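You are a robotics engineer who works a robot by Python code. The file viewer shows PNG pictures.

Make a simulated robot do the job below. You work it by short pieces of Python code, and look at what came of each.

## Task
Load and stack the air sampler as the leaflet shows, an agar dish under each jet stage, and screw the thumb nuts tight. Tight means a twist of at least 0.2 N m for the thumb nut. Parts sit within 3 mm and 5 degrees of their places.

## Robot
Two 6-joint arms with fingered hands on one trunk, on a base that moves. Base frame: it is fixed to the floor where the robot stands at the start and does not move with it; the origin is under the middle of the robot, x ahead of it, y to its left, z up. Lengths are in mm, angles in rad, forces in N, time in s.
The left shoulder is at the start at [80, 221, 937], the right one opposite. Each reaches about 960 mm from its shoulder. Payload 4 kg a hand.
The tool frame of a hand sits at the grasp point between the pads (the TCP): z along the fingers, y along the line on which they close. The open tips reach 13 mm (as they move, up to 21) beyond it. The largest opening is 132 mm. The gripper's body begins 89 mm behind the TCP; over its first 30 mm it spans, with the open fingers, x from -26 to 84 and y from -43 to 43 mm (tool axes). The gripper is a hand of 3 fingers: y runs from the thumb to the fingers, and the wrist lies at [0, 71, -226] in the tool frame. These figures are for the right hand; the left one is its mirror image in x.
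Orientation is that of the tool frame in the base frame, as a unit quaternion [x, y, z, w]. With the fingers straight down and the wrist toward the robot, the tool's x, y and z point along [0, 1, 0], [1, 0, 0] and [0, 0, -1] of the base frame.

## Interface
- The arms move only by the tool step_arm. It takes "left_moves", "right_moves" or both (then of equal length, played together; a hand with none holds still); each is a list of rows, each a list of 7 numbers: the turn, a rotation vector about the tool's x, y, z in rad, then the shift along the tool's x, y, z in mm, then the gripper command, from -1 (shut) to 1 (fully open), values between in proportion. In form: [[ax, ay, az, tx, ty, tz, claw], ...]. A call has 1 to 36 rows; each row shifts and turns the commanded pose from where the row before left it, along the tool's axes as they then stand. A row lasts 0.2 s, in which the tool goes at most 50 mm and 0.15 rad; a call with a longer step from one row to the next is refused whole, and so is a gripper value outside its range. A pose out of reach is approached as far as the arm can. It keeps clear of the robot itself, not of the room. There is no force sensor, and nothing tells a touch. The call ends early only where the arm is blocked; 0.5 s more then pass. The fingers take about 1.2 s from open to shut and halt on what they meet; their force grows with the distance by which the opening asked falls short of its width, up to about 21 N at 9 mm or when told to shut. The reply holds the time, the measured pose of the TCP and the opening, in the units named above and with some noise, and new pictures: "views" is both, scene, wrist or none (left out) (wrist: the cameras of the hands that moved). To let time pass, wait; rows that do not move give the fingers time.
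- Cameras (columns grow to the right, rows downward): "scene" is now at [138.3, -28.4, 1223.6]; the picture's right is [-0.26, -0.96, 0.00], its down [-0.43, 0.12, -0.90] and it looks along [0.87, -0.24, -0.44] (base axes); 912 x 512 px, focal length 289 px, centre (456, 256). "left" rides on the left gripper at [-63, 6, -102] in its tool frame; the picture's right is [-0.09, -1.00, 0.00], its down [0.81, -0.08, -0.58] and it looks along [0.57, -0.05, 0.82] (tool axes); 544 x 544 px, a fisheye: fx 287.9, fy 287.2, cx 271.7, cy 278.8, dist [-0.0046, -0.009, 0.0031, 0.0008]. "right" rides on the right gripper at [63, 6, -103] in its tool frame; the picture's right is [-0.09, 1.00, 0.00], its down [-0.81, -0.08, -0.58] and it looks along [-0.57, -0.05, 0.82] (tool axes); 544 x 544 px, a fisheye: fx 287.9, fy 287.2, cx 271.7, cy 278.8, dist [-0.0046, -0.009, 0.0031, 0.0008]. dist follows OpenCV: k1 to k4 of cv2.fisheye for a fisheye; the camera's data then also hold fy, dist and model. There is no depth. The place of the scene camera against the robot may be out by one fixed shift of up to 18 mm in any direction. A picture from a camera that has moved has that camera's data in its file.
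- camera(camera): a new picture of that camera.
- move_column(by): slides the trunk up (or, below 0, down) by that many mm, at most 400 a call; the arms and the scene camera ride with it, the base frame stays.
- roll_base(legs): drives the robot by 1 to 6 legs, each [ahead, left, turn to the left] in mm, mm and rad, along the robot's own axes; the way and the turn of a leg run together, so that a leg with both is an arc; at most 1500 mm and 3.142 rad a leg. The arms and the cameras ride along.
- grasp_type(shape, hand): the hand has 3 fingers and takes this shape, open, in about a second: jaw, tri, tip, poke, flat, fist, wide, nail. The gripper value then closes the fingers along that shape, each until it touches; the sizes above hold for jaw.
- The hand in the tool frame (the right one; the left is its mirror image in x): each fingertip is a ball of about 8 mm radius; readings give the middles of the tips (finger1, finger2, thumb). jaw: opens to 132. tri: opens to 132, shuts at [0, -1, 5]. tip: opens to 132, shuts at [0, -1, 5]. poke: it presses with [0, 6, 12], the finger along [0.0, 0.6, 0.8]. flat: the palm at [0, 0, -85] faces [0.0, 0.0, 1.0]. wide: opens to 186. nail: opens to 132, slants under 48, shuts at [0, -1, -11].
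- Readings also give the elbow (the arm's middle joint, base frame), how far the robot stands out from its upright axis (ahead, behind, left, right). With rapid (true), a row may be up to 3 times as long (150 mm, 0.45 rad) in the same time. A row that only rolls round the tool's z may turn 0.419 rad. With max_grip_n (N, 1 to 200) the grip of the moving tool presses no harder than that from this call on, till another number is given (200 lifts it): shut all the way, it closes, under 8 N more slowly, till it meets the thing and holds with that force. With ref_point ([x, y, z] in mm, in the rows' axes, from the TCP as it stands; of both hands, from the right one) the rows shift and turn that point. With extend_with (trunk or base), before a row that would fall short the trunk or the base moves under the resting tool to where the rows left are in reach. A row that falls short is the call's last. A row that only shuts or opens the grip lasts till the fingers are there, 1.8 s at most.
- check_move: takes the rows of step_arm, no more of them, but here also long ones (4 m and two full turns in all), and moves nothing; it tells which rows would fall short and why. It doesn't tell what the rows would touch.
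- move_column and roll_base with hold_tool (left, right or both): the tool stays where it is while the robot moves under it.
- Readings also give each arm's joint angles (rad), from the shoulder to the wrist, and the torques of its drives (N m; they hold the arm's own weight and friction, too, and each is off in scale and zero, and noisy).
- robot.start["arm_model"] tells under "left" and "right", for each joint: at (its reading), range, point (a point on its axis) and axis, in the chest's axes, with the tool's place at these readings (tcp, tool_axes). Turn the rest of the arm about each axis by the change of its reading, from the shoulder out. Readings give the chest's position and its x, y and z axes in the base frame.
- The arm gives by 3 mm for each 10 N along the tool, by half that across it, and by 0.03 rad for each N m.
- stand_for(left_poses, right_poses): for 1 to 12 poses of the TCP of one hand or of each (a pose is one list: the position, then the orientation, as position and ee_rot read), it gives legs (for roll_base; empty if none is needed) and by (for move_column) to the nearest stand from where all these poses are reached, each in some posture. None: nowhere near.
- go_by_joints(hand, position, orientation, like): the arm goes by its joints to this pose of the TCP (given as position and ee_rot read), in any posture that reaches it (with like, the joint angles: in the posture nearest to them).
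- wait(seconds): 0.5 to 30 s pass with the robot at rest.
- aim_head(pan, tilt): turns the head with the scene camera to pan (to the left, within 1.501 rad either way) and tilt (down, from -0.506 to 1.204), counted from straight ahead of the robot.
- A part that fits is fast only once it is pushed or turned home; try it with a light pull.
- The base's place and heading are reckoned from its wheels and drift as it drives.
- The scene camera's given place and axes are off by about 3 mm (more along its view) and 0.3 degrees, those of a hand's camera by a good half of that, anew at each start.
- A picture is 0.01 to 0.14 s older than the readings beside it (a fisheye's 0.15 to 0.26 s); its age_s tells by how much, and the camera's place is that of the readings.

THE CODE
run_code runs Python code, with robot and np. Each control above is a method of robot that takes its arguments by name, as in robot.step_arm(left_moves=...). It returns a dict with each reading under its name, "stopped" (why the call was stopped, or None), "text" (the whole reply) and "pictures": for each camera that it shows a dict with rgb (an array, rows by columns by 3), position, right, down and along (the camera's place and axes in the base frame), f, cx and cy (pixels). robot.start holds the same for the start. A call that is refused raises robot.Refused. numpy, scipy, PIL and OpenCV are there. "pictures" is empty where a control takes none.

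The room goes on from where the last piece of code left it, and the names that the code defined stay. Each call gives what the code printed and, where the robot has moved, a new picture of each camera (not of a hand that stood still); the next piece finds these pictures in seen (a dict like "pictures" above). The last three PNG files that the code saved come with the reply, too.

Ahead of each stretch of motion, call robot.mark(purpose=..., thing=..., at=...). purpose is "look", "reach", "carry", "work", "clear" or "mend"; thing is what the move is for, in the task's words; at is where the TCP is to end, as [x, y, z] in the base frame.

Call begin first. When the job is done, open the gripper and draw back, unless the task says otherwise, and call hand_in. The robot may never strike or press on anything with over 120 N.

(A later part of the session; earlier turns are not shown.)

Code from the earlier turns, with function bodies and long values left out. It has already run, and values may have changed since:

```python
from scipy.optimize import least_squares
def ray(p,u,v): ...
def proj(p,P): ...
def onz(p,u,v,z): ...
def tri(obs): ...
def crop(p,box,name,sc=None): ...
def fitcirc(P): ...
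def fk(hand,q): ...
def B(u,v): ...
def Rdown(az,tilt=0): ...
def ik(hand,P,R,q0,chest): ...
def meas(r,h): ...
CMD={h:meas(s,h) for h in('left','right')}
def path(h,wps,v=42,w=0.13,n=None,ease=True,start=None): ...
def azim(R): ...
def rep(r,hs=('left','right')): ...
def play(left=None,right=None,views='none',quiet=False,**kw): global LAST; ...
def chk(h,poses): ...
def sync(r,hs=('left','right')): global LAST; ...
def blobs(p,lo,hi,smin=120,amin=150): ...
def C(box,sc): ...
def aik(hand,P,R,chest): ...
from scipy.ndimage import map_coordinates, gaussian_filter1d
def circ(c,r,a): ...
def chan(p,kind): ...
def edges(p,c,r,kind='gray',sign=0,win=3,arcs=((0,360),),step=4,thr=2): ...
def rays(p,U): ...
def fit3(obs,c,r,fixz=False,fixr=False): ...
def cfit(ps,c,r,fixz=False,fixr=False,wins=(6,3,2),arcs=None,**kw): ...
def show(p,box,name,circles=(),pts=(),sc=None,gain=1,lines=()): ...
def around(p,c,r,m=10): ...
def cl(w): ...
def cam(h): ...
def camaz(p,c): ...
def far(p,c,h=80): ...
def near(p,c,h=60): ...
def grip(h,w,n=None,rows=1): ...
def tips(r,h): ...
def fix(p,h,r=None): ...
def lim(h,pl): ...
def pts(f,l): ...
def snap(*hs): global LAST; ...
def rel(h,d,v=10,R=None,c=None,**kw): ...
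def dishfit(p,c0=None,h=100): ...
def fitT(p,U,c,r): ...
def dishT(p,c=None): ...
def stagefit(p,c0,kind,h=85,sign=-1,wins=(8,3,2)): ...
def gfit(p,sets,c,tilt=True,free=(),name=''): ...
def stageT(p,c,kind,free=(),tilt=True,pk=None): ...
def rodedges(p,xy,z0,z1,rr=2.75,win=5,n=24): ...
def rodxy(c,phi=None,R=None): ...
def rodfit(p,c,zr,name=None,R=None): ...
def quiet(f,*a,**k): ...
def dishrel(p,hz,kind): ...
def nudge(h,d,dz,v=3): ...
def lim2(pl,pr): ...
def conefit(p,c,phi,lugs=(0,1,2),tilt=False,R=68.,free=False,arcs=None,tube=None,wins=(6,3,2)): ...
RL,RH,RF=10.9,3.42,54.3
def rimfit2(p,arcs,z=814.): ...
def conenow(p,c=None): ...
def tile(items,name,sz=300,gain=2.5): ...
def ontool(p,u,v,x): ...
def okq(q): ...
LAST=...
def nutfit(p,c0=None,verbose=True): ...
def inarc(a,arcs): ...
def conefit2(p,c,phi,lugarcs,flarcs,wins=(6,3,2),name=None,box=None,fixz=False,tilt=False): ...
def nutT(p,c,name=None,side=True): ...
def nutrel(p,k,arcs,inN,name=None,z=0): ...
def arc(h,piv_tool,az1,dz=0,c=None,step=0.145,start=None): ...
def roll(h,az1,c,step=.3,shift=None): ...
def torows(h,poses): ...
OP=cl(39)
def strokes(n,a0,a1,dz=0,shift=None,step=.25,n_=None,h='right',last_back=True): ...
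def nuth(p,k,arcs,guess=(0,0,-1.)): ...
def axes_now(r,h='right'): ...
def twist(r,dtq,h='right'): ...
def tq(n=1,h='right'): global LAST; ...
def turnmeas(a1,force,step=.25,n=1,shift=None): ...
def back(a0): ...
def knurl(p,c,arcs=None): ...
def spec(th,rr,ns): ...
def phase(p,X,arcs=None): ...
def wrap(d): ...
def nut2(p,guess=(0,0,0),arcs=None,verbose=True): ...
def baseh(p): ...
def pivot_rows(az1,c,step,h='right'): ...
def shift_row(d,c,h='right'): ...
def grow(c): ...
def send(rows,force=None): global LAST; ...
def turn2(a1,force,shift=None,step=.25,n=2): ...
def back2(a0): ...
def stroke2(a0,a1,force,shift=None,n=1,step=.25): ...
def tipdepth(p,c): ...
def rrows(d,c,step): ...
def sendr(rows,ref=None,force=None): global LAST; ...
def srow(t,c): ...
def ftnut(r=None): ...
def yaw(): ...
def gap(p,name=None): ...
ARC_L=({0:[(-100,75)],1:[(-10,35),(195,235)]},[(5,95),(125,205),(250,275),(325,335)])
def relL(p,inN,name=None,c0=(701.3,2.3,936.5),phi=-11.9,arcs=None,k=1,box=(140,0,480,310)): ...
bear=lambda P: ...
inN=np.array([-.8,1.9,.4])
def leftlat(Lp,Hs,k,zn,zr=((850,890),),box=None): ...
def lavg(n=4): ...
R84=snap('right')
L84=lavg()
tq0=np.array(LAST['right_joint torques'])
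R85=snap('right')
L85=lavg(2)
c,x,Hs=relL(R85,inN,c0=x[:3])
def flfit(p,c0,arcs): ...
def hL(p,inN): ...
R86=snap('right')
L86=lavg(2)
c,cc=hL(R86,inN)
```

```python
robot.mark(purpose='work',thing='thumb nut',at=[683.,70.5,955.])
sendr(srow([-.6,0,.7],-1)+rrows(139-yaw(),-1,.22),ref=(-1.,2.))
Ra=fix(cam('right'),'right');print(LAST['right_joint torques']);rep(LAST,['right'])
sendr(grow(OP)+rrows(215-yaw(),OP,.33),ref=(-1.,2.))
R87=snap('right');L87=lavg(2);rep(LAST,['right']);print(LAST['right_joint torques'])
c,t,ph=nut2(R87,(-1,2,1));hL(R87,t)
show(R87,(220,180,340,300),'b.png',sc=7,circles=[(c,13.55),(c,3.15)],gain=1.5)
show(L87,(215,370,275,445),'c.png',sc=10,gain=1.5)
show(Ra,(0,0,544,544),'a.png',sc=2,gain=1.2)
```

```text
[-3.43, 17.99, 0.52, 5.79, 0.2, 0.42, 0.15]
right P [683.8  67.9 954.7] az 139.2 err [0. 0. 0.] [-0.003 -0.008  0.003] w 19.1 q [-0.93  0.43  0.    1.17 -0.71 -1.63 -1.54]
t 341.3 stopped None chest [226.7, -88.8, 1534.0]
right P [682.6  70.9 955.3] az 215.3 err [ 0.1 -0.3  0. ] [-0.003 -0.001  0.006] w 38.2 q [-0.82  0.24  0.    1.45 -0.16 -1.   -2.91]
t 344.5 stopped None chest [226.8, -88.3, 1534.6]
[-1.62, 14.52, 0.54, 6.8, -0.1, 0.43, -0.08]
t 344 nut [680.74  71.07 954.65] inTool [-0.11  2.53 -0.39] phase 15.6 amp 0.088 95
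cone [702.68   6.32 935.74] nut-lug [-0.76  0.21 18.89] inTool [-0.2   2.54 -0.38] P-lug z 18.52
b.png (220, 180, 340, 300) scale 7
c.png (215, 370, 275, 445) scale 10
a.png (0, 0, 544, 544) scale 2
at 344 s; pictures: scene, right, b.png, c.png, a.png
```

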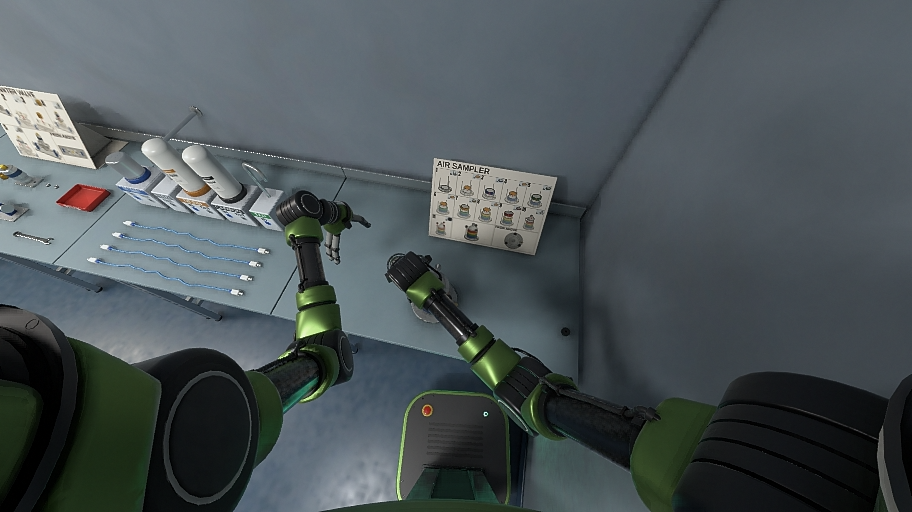

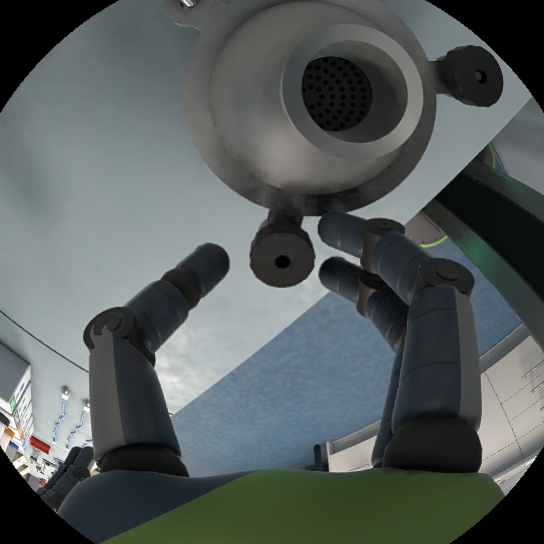

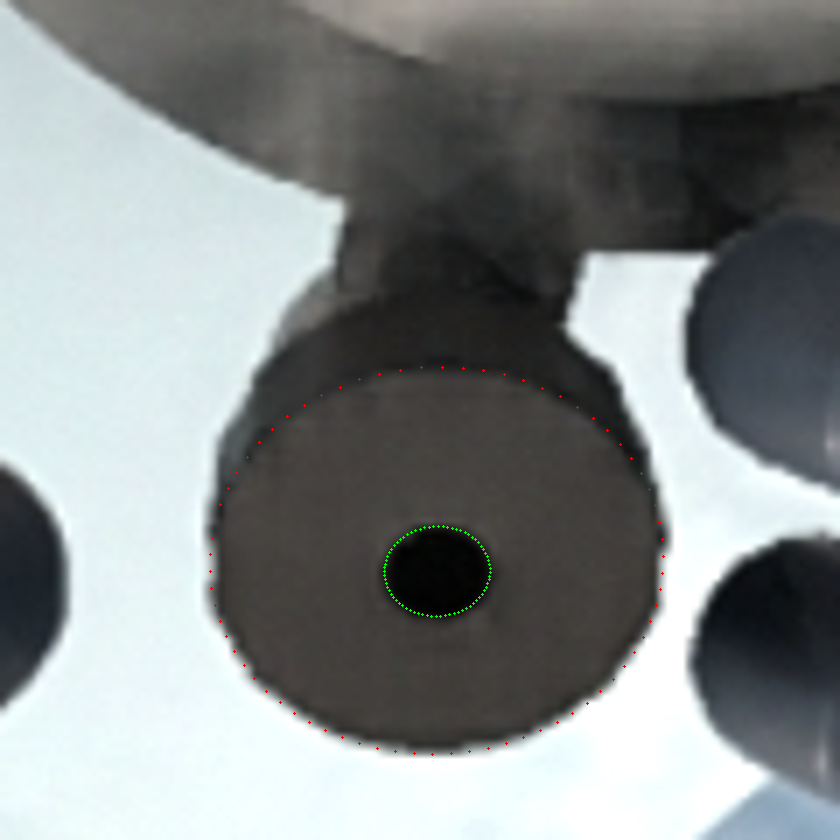

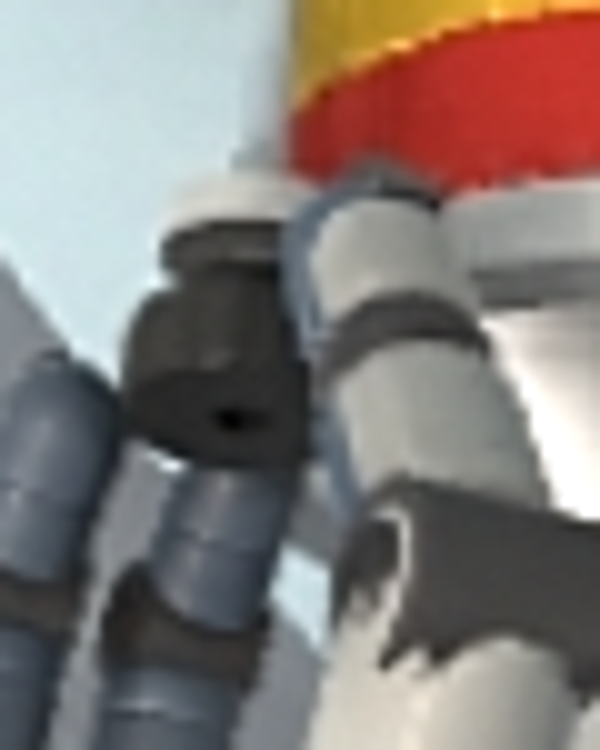

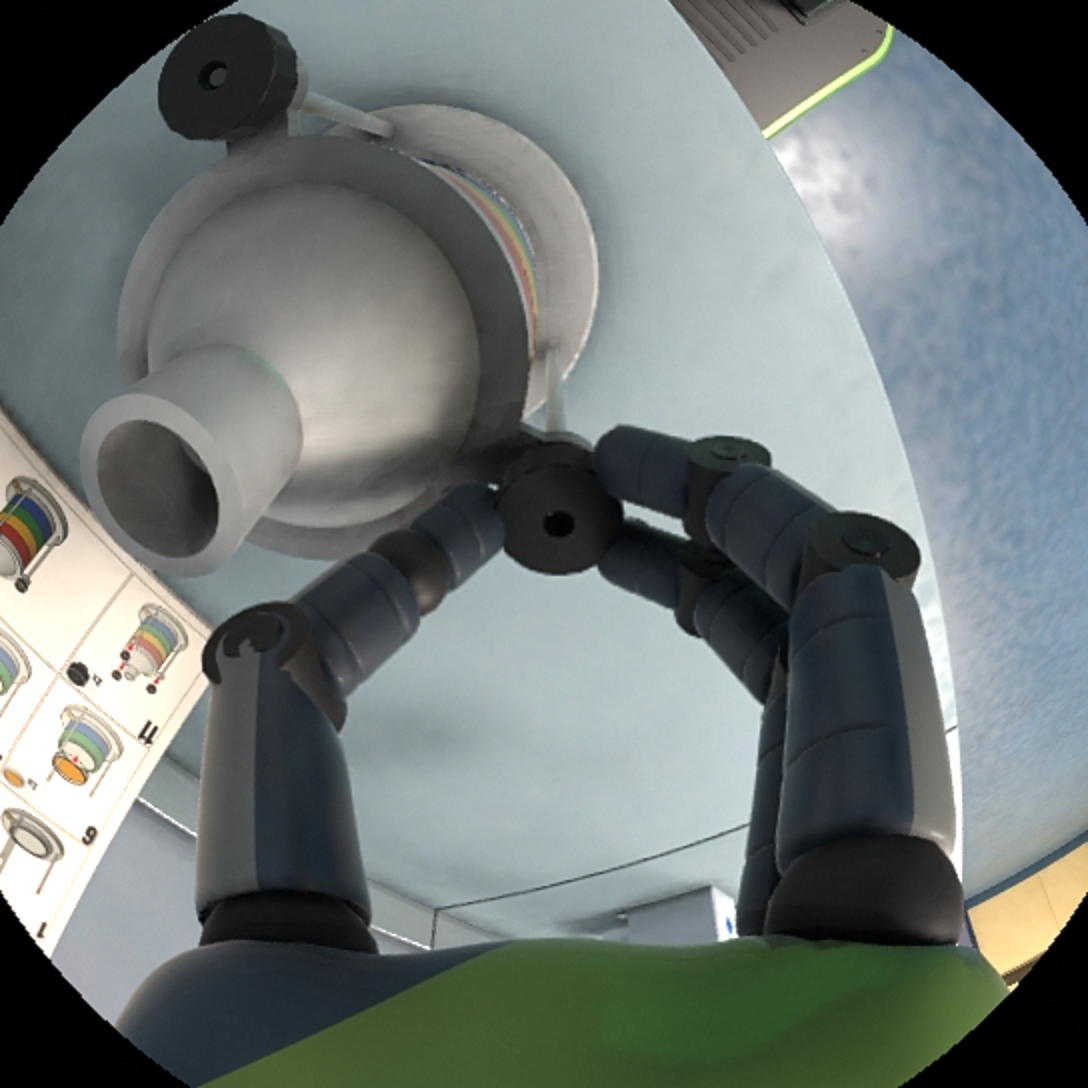

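```python
TGT=np.array([.2,-.3]);LOG=[]
def strokes(a0,a1,n,sh,force=10,step=.25):
    rows=[]
    for i in range(n):
        s=sh if i==0 else [0,0,0]
        if i>0 or np.abs(s).max()>0: rows+=srow(s,OP)
        if i==0 and np.abs(s).max()>1.5: rows+=srow([0,0,0],OP)
        rows+=grow(-1)+rrows(a1-a0,-1,step)+grow(OP)+rrows(a0-a1,OP,.33)
    return sendr(rows,ref=(.2,0.),force=force)
def corr(t,zt):
    e=np.array([t[0]-TGT[0],t[1]-TGT[1],(t[2]-zt)*.6]);e[0]+=.6*(t[2]-zt)*.4
    if np.hypot(*e[:2])<.7: e[:2]=0
    if abs(e[2])<.35: e[2]=0
    return e
NS=1
def runL(calls,n=2,zt=.6,a1=139):
    global c,t,NS,Rn,Ln
    for i in range(calls):
        e=corr(t,zt);r=strokes(215,a1,n,e);NS+=n
        if r['stopped']: break
        Rn=snap('right');Ln=fix(cam('left'),'left');c,t,ph=nut2(Rn,(0,0,.6),verbose=False)
        cc=flfit(Rn,x[:3],ARC_L[1]);cR,_,phR=nut2(Rn,Rn['Rt'].T@(np.array([*rodxy(cc,np.radians(-11.8))[2],cc[2]+16])-Rn['P']),arcs=((130,330),),verbose=False)
        v=c[:2]-cc[:2]
        print(NS,'t %.0f'%LAST['time'],'sh',e.round(1),'inTool',t.round(1),'h %.2f'%(c[2]-cc[2]),'cone',cc.round(1),'az %.1f'%np.degrees(np.arctan2(v[1],v[0])),'ph',ph,'gap',gap(Ln));LOG.append((NS,Rn,Ln,c,cc))
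        if np.hypot(t[0],t[1])>4: print('off centre');break
runL(3,zt=.3)
show(Rn,(220,180,340,300),'b.png',sc=7,circles=[(c,13.55),(c,3.15)],gain=1.5)
show(Ln,(215,370,275,445),'c.png',sc=10,gain=1.5)
```

```text
3 t 355 sh [-0.5  2.8 -0.4] inTool [ 0.6  0.  -0.9] h 19.45 cone [702.8   5.  936.4] az 108.6 ph 1.6 gap 0.2
5 t 366 sh [ 0.   0.  -0.7] inTool [0.6 0.6 1. ] h 18.20 cone [700.9   5.8 936.7] az 108.6 ph 14.0 gap 0.03
7 t 376 sh [0.5 0.9 0.4] inTool [-0.4 -0.6  0.7] h 18.61 cone [701.8   4.6 936.2] az 108.6 ph 11.0 gap 0.03
b.png (220, 180, 340, 300) scale 7
c.png (215, 370, 275, 445) scale 10
at 376 s; pictures: scene, b.png, c.png
```

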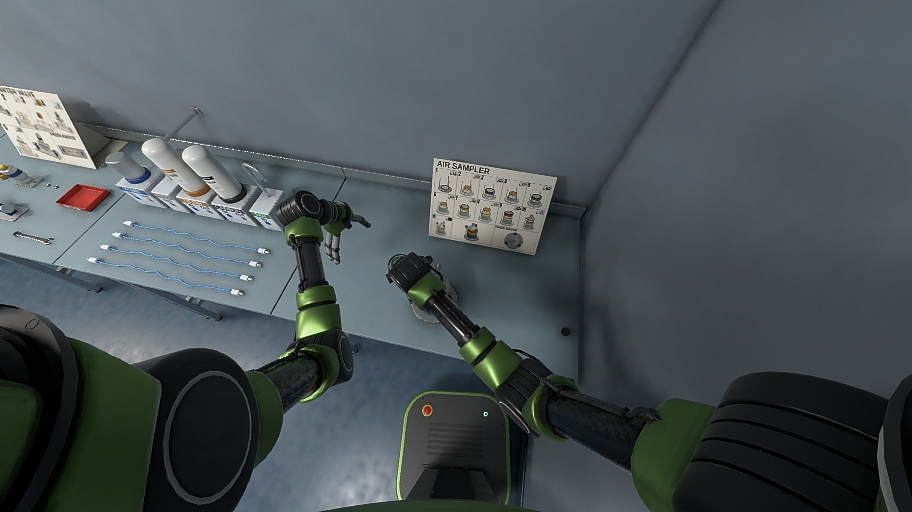

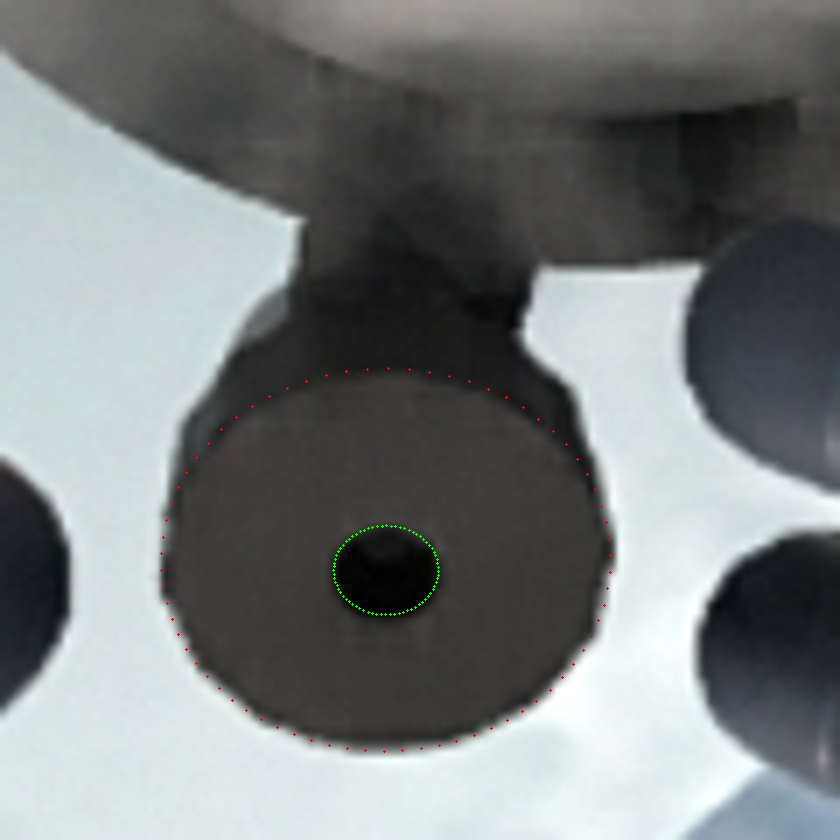

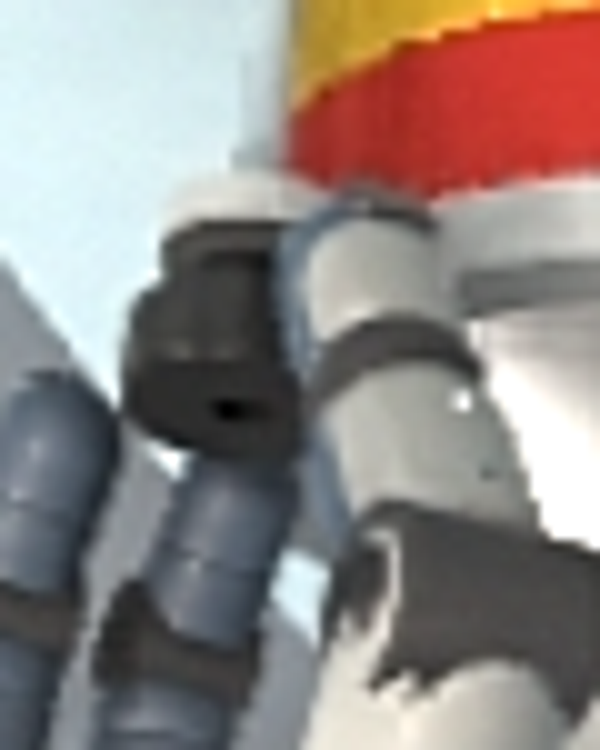

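```python
robot.mark(purpose='work',thing='thumb nut',at=[682.,69.,954.])
runL(4,zt=.9)
def holev(Lp,u=238,v=411):
    from scipy.ndimage import gaussian_filter
    g=Lp['rgb'].mean(2);s=gaussian_filter(g,.6)[v-4:v+4,u-3:u+4];j,i=np.unravel_index(s.argmin(),s.shape);v1,u1=v-4+j,u-3+i
    sub=g[v1-1:v1+2,u1-2:u1+3];w=np.clip(np.median(g[v1-2:v1+3,u1-3:u1+4])-sub-3,0,None);vv,uu=np.mgrid[v1-1:v1+2,u1-2:u1+3]
    return round((w*uu).sum()/w.sum(),2),round((w*vv).sum()/w.sum(),2)
print(holev(L87),[(l[0],holev(l[2],238,410)) for l in LOG])
for l in LOG[-3:]:
    try: tipdepth(l[1],l[3])
    except Exception as e: print(e)
show(Rn,(220,180,340,300),'b.png',sc=7,circles=[(c,13.55),(c,3.15)],gain=1.5)
show(Ln,(215,370,275,445),'c.png',sc=10,gain=1.5)
```

```text
9 t 387 sh [-0.7 -0.3  0. ] inTool [ 1.  -0.4  2. ] h 18.00 cone [702.9   4.2 935.5] az 108.6 ph 23.8 gap 0.11
11 t 398 sh [ 1.1 -0.1  0.6] inTool [-0.5 -0.1  0.9] h 17.85 cone [702.4   5.7 936.5] az 108.6 ph 11.4 gap 0.01
13 t 408 sh [-0.7  0.2  0. ] inTool [ 0.2 -0.1  1.6] h 17.23 cone [703.    5.8 936.5] az 108.6 ph 23.6 gap 0.21
15 t 419 sh [0.  0.  0.4] inTool [ 0.8 -0.7  1.6] h 17.05 cone [701.8   5.6 936. ] az 108.6 ph 5.3 gap 0.19
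(np.float64(237.91), np.float64(411.48)) [(3, (np.float64(237.9), np.float64(411.14))), (5, (np.float64(237.88), np.float64(410.72))), (7, (np.float64(237.81), np.float64(410.5))), (9, (np.float64(237.86), np.float64(410.32))), (11, (np.float64(237.86), np.float64(409.81))), (13, (np.float64(237.55), np.float64(409.59))), (15, (np.float64(237.82), np.float64(409.46)))]
   tip 3.96 below top (r 1.82)
   tip 3.31 below top (r 1.64)
   tip 2.64 below top (r 1.53)
b.png (220, 180, 340, 300) scale 7
c.png (215, 370, 275, 445) scale 10
at 419 s; pictures: scene, b.png, c.png
```

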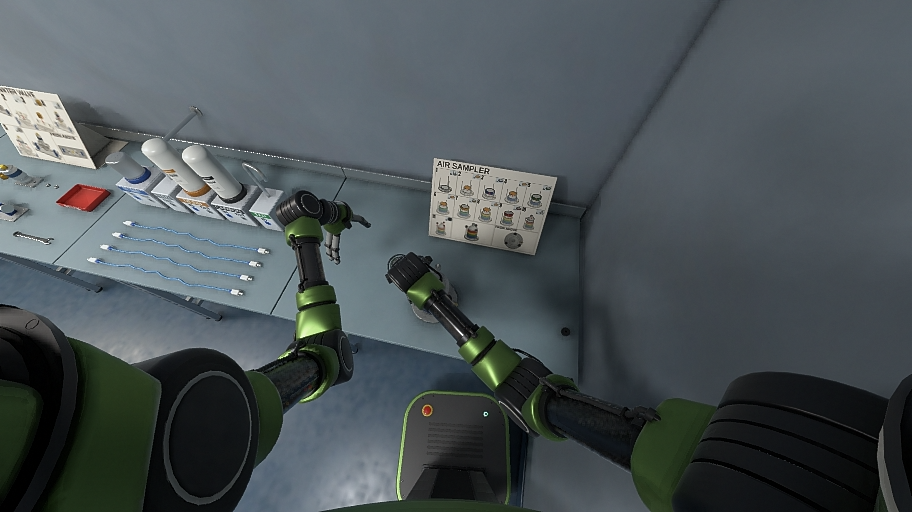

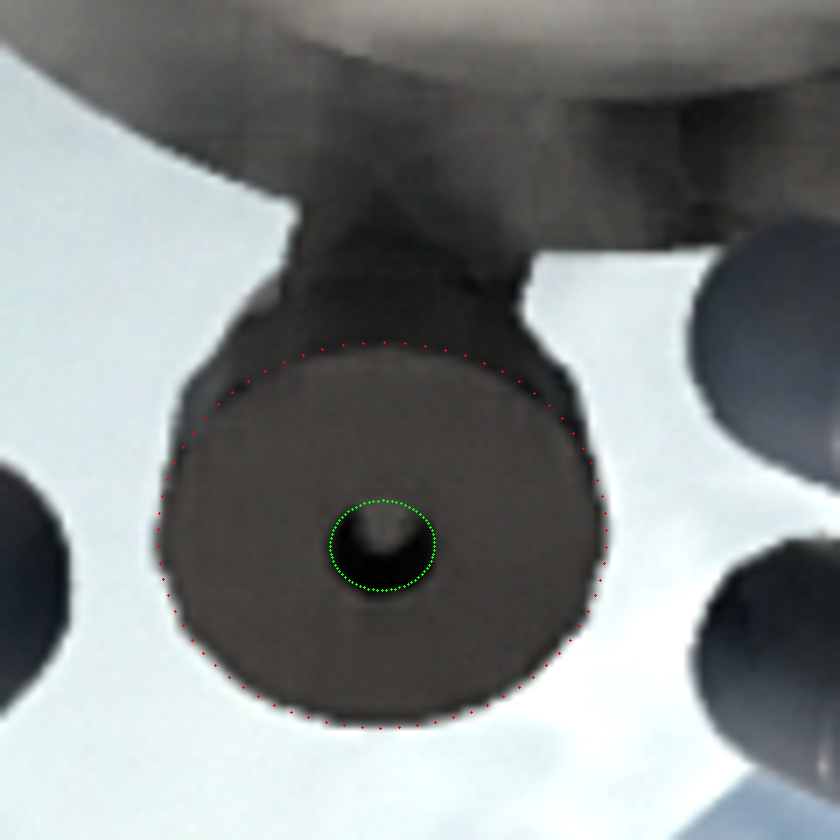

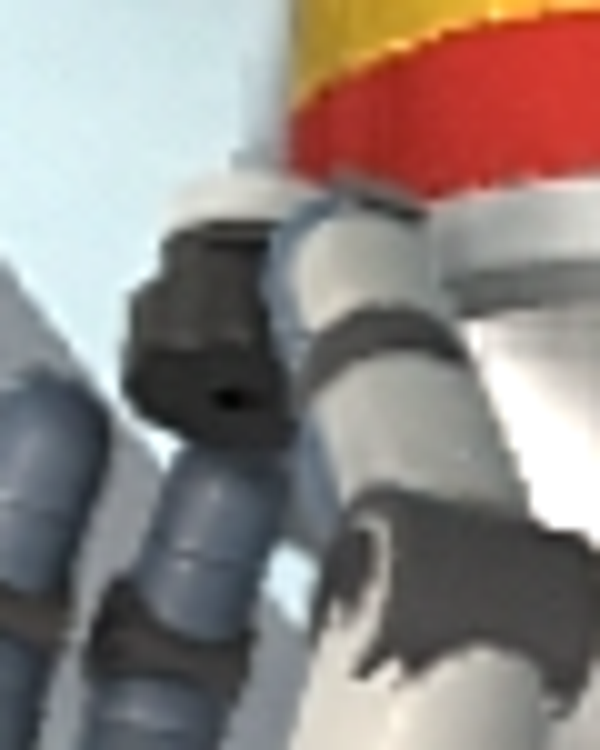

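```python
def cres(p,guess=(0,0,1),ret=False):
    c=nut2(p,guess,verbose=False)[0];O=np.array(p['position']);d=(c-O)[:2];tn=np.linalg.norm(d)/(O[2]-c[2]);d/=np.linalg.norm(d);n=np.array([-d[1],d[0]])
    s=np.arange(-5,6,.05);g=p['rgb'].astype(float).mean(2)
    v=np.mean([map_coordinates(g,proj(p,np.c_[c[:2]+np.outer(s,d)+k*n,np.full(len(s),c[2])])[:,::-1].T,order=3) for k in(-.5,-.25,0,.25,.5)],0)
    m=(s>0)&(s<3.2);i0=np.where(m)[0][v[m].argmin()];lo=v[i0];top=v[(s>4.5)].mean()
    j=i0
    while v[j]<(lo+top)/2: j+=1
    k=i0;tipv=v[max(0,i0-70):i0].max()
    while v[k]<(lo+tipv)/2: k-=1
    w=s[j]-s[k];dep=(w-1.15)/tn
    if ret: return dep
    return 'crescent %.2f tan %.3f depth %.2f (lo %.0f tip %.0f top %.0f)'%(w,tn,dep,lo,tipv,top)
for n,g in (('R70',(1,1,0)),('R71',(1,1,0)),('R72',(1,1,0)),('R73',(-2,2,0)),('R74',(2,-5.7,0)),('R77',(0,-1,1)),('R78',(0,-1,1)),('R79',(1,-.6,2))): print(n,cres(globals()[n],g))
for l in LOG[2:]: print(l[0],cres(l[1]))
```

```text
R70 crescent 2.90 tan 0.628 depth 2.79 (lo 0 tip 70 top 56)
R71 crescent 2.70 tan 0.604 depth 2.56 (lo 1 tip 77 top 50)
R72 crescent 2.55 tan 0.604 depth 2.32 (lo 1 tip 89 top 52)
R73 crescent 2.55 tan 0.630 depth 2.22 (lo 2 tip 125 top 59)
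R74 crescent 2.45 tan 0.596 depth 2.18 (lo 0 tip 86 top 49)
R77 crescent 2.50 tan 0.603 depth 2.24 (lo 4 tip 62 top 26)
R78 crescent 2.60 tan 0.602 depth 2.41 (lo 1 tip 75 top 53)
R79 crescent 2.55 tan 0.590 depth 2.37 (lo 2 tip 69 top 56)
7 crescent 3.95 tan 0.614 depth 4.56 (lo -0 tip 8 top 37)
9 crescent 3.65 tan 0.591 depth 4.23 (lo 0 tip 7 top 42)
11 crescent 3.65 tan 0.613 depth 4.08 (lo -0 tip 25 top 41)
13 crescent 3.60 tan 0.601 depth 4.08 (lo 1 tip 40 top 40)
15 crescent 3.15 tan 0.595 depth 3.36 (lo 0 tip 49 top 36)
at 419 s; pictures: none, as the robot has not moved
```

```python
def shiftpx(a,b,box):
    A=a['rgb'].astype(np.float32).mean(2)[box[1]:box[3],box[0]:box[2]];B=b['rgb'].astype(np.float32).mean(2)
    vv,uu=np.mgrid[box[1]:box[3],box[0]:box[2]]
    def res(x): return (map_coordinates(B,[vv+x[1],uu+x[0]],order=3)*x[2]+x[3]-A).ravel()
    return least_squares(res,[0,0,1,0],loss='soft_l1',f_scale=4).x[:2].round(2)
BOXB=(328,397,346,414);BOXS=(270,322,300,375)
for n in ('L77','L78','L79'): print(n,shiftpx(L87,globals()[n],BOXB),shiftpx(L87,globals()[n],BOXS))
for l in LOG[-3:]: print(l[0],shiftpx(L87,l[2],BOXB),shiftpx(L87,l[2],BOXS))
robot.mark(purpose='work',thing='thumb nut',at=[682.,69.,953.5])
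runL(1,n=2,zt=1.2);print(cres(Rn),shiftpx(L87,Ln,BOXB),shiftpx(L87,Ln,BOXS))
runL(1,n=1,zt=1.2);print(cres(Rn),shiftpx(L87,Ln,BOXB),shiftpx(L87,Ln,BOXS));tipdepth(Rn,c)
show(Rn,(220,180,340,300),'b.png',sc=7,circles=[(c,13.55),(c,3.15)],gain=1.5)
show(Ln,(215,340,360,445),'c.png',sc=7,gain=1.5)
```

```text
L77 [-0.09 -2.15] [-0.   -0.03]
L78 [ 0.25 87.4 ] [ 0.   -0.11]
L79 [-6.63 60.39] [ 0.   -0.09]
11 [ 0. -0.] [ 0.   -0.03]
13 [0.   0.06] [0.   0.02]
15 [-0.   -0.01] [-0. -0.]
17 t 430 sh [ 0.7 -0.4  0. ] inTool [-0.3 -1.2  1.9] h 16.25 cone [702.1   5.5 935.9] az 108.6 ph 13.6 gap 0.05
crescent 3.15 tan 0.606 depth 3.30 (lo 0 tip 48 top 38) [-0.   -0.02] [-0.01 -0.03]
18 t 435 sh [-0.3 -0.9  0.4] inTool [-0.1  1.5  1.9] h 16.07 cone [701.5   4.3 935.4] az 108.7 ph 24.0 gap 0.19
crescent 2.80 tan 0.605 depth 2.73 (lo 1 tip 40 top 37) [0.   0.01] [-0.01  0.04]
   tip 2.61 below top (r 2.00)
b.png (220, 180, 340, 300) scale 7
c.png (215, 340, 360, 445) scale 7
at 435 s; pictures: scene, b.png, c.png
```

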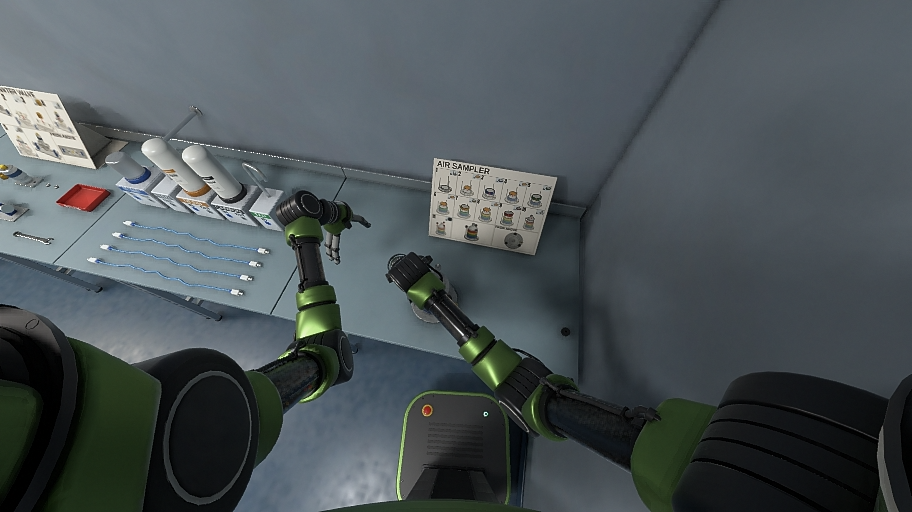

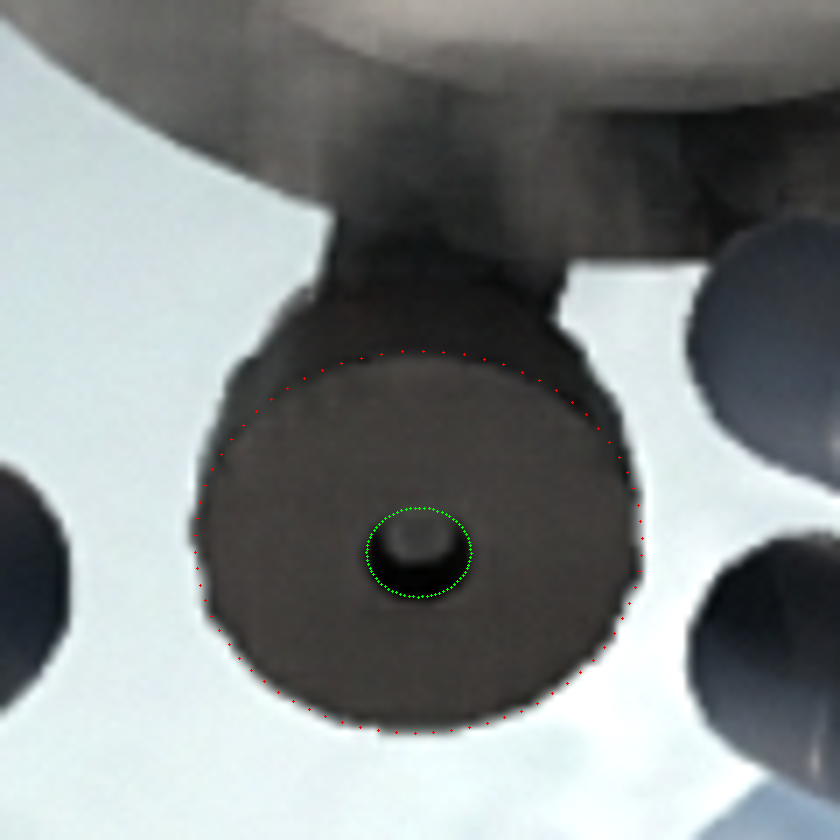

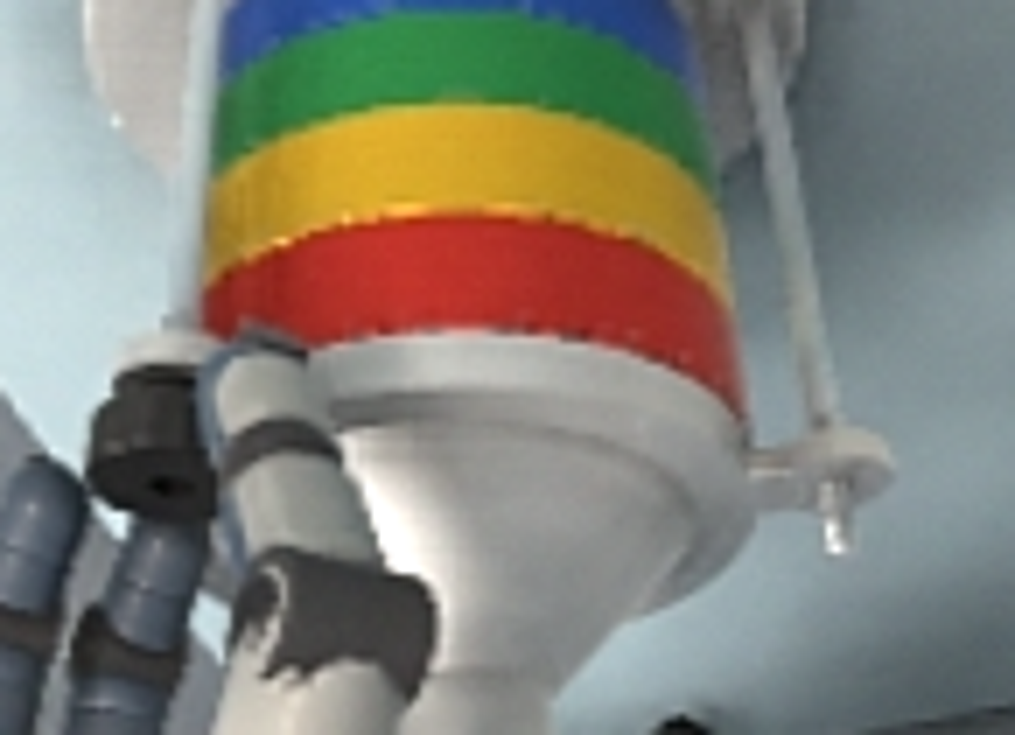

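```python
runL(1,n=1,zt=1.0);print(cres(Rn),shiftpx(L87,Ln,BOXB),shiftpx(L87,Ln,BOXS));d=tipdepth(Rn,c)
if abs(shiftpx(L87,Ln,BOXB)[1])<.15:
    e=corr(t,1.0)
    sendr((srow(e,OP) if np.abs(e).max()>0 else [])+grow(-1)+rrows(140-215,-1,.25)+grow(OP),ref=(.2,0),force=10);NS+=1
    Rn=snap('right');Ln=lavg(2);c,t,ph=nut2(Rn,(0,0,1));print(cres(Rn),shiftpx(L87,Ln,BOXB),shiftpx(L87,Ln,BOXS),gap(Ln));tipdepth(Rn,c)
rep(LAST,['right'])
show(Rn,(220,180,340,300),'b.png',sc=7,circles=[(c,13.55),(c,3.15)],gain=1.5)
show(Ln,(215,340,360,445),'c.png',sc=7,gain=1.5)
```

```text
19 t 441 sh [-0.1  1.8  0.5] inTool [ 0.2 -0.9  0.7] h 16.45 cone [702.1   6.1 935.2] az 108.4 ph 2.7 gap 0.18
crescent 2.85 tan 0.603 depth 2.82 (lo 1 tip 45 top 36) [0.   0.01] [-0.   -0.03]
   tip 2.24 below top (r 1.80)
t 445 nut [679.65  68.67 951.11] inTool [-0.57 -1.3   1.7 ] phase 10.6 amp 0.084 95
crescent 2.75 tan 0.605 depth 2.64 (lo 2 tip 47 top 31) [-0.02  0.02] [-0.   -0.05] 0.02
   tip 2.40 below top (r 1.95)
right P [680.5  68.8 953.2] az 140.6 err [0.1 0.  0. ] [-0.004  0.     0.01 ] w 39.0 q [-0.93  0.43  0.    1.16 -0.7  -1.62 -1.56]
t 445.1 stopped None chest [226.9, -87.9, 1534.6]
b.png (220, 180, 340, 300) scale 7
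c.png (215, 340, 360, 445) scale 7
at 445 s; pictures: scene, right, b.png, c.png
```

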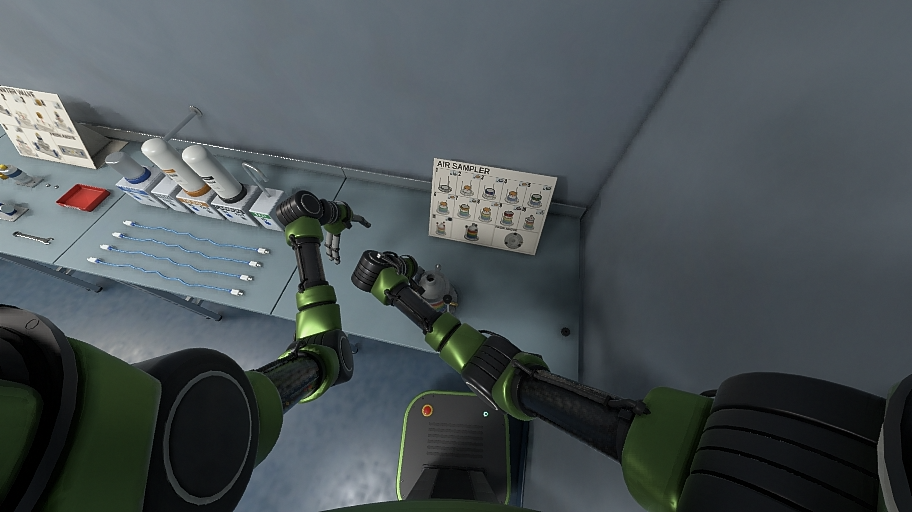

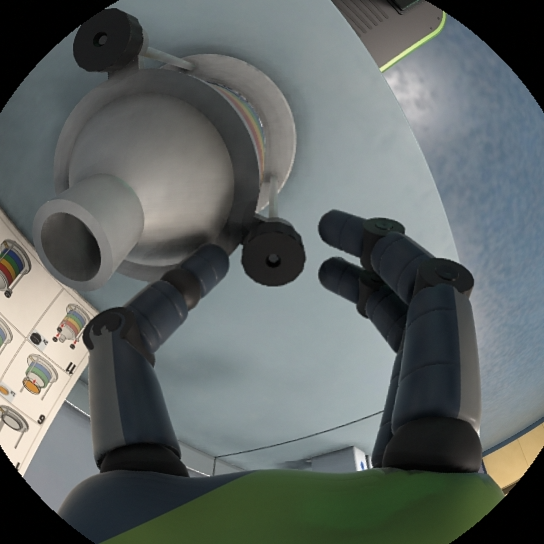

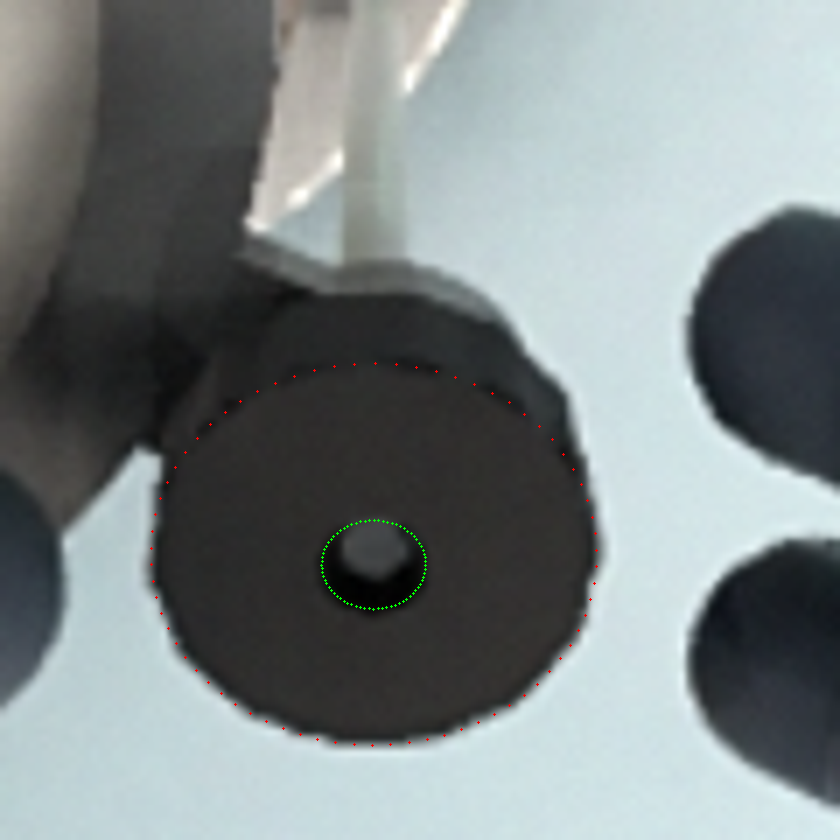

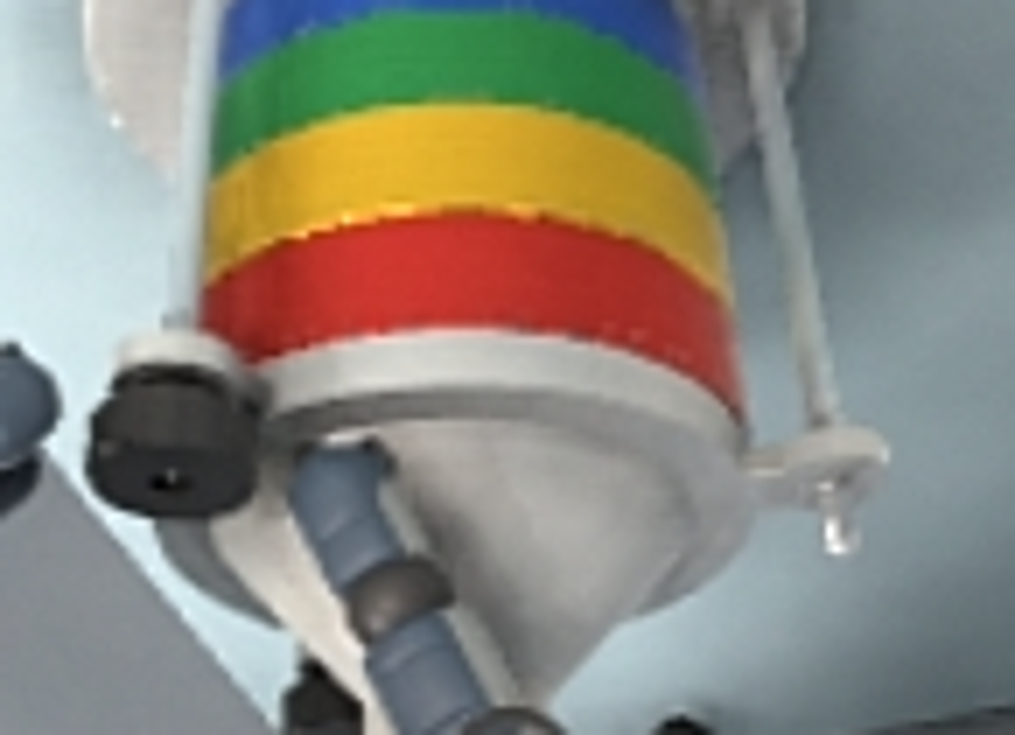

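```python
RL20,LL20=Rn,Ln;phL=ph;CS=cc.copy()
P0=CMD['right'][0].copy()
robot.mark(purpose='clear',thing='thumb nut',at=[675.,70.,1000.])
pl=path('right',[(P0+[-1,1.5,24],None,None),(P0+[-22,-12,66],Rdown(138),cl(41)),([625,-130,1010],Rdown(130),cl(44)),([614,-380,915],Rdown(116),cl(46)),([615,-437,858],Rdown(114),None)],v=42)
print(len(pl));ok=lim('right',pl)
if ok:
    robot.mark(purpose='reach',thing='thumb nut',at=[613.,-436.5,817.])
    play(right=pl)
    R90=snap('right');rep(LAST,['right'])
    c,t,ph=nut2(R90,R90['Rt'].T@(np.array([613,-436.5,816.4])-R90['P']))
    show(R90,(140,100,420,380),'a.png',sc=3,circles=[(c,13.55)])
```

```text
16
qmin [-0.94 -0.28  0.    1.24 -0.74 -1.87 -2.01] qmax [ 0.22  0.42  0.    2.03 -0.63 -1.08 -1.59]
every row is in reach
right P [ 620.2 -437.3  858.4] az 114.6 err [ 5.2 -0.3  0.4] [0.   0.   0.01] w 45.7 q [ 0.2  -0.22  0.    1.67 -0.63 -1.08 -2.01]
t 449.6 stopped None chest [225.1, -90.9, 1534.9]
right P [ 620.  -437.4  858. ] az 114.6 err [ 5.  -0.4  0. ] [0.   0.   0.01] w 45.7 q [ 0.2  -0.22  0.    1.67 -0.63 -1.08 -2.01]
t 450.1 stopped None chest [225.2, -91.0, 1534.9]
t 450 nut [ 611.29 -439.46  817.18] inTool [ 6.4  -0.16 40.05] phase 2.3 amp 0.147 93
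a.png (140, 100, 420, 380) scale 3
at 450 s; pictures: scene, right, a.png
```

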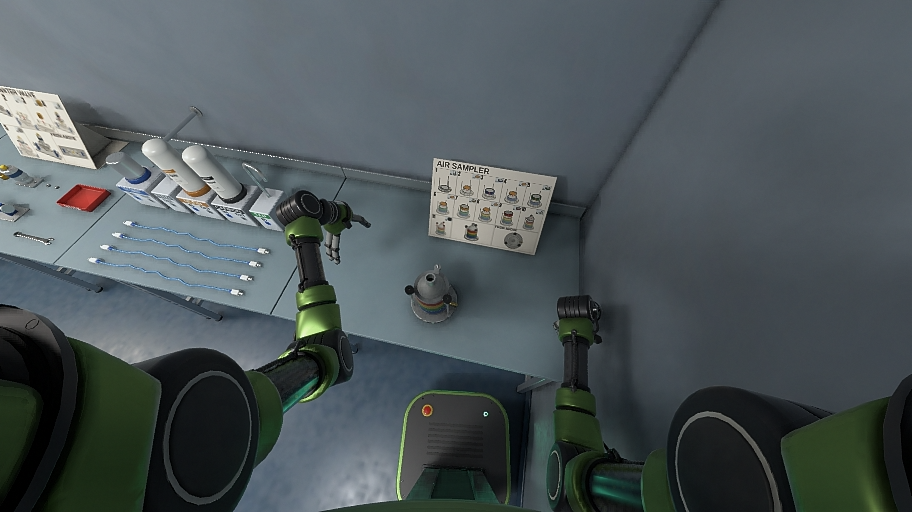

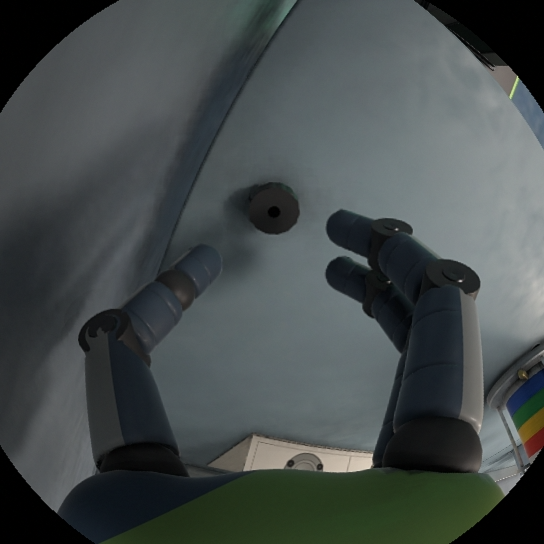

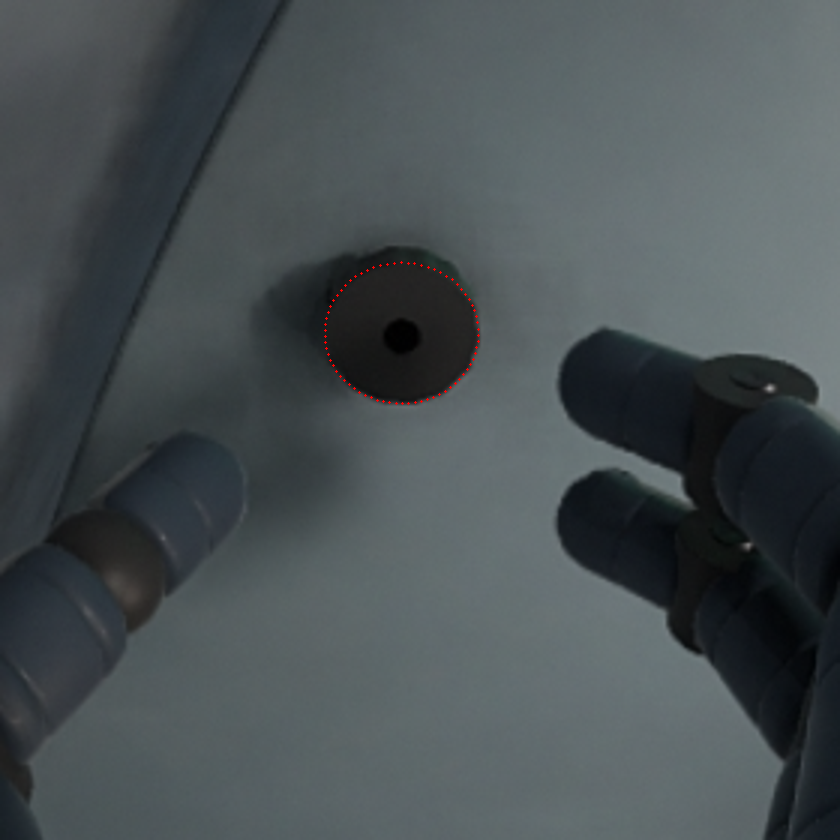

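```python
d=R90['Rt']@np.array([5.3,.1,40.3]);P0=CMD['right'][0].copy()
robot.mark(purpose='reach',thing='thumb nut',at=[611.5,-439.5,817.])
play(right=path('right',[(P0+[d[0],d[1],d[2]*.5],None,cl(42)),(P0+d,None,cl(39))],v=12),quiet=True)
R91=snap('right');c,t,ph=nut2(R91,(0,0,.5))
e=np.array([t[0]-.2,t[1]+.3,t[2]-.1]);print(e)
if np.abs(e).max()<4:
    sendr((srow(e,OP)+srow([0,0,0],OP) if np.abs(e).max()>1.0 else [])+grow(-1),force=10)
    R92=snap('right');rep(LAST,['right']);print(R92['P'].round(2),LAST['right_fingertips'])
    c=nutfit(R92,R92['P']+R92['Rt']@[0,1,0])
    show(R92,(220,180,340,300),'b.png',sc=8,circles=[(c,13.55),(c,3.15),(c-[0,0,12],13.55)],gain=2)
```

```text
t 452 nut [ 611.81 -439.51  818.08] inTool [ 2.13  0.01 -0.07] phase 2.5 amp 0.087 95
[ 1.932  0.308 -0.167]
right P [ 613.3 -439.3  818.1] az 114.6 err [0.1 0.  0.1] [0.   0.   0.01] w 19.6 q [ 0.22 -0.2   0.    1.53 -0.66 -0.98 -1.94]
t 454.4 stopped None chest [225.2, -91.0, 1534.9]
[ 612.1  -438.61  816.76] [[11.5, 17.0, 5.1], [-12.1, 17.7, 5.4], [-0.4, -18.4, 3.0]]
nut [ 611.63 -437.58  817.36] inTool [ 0.    1.14 -0.6 ] 24 22
b.png (220, 180, 340, 300) scale 8
at 454 s; pictures: scene, right, b.png
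```

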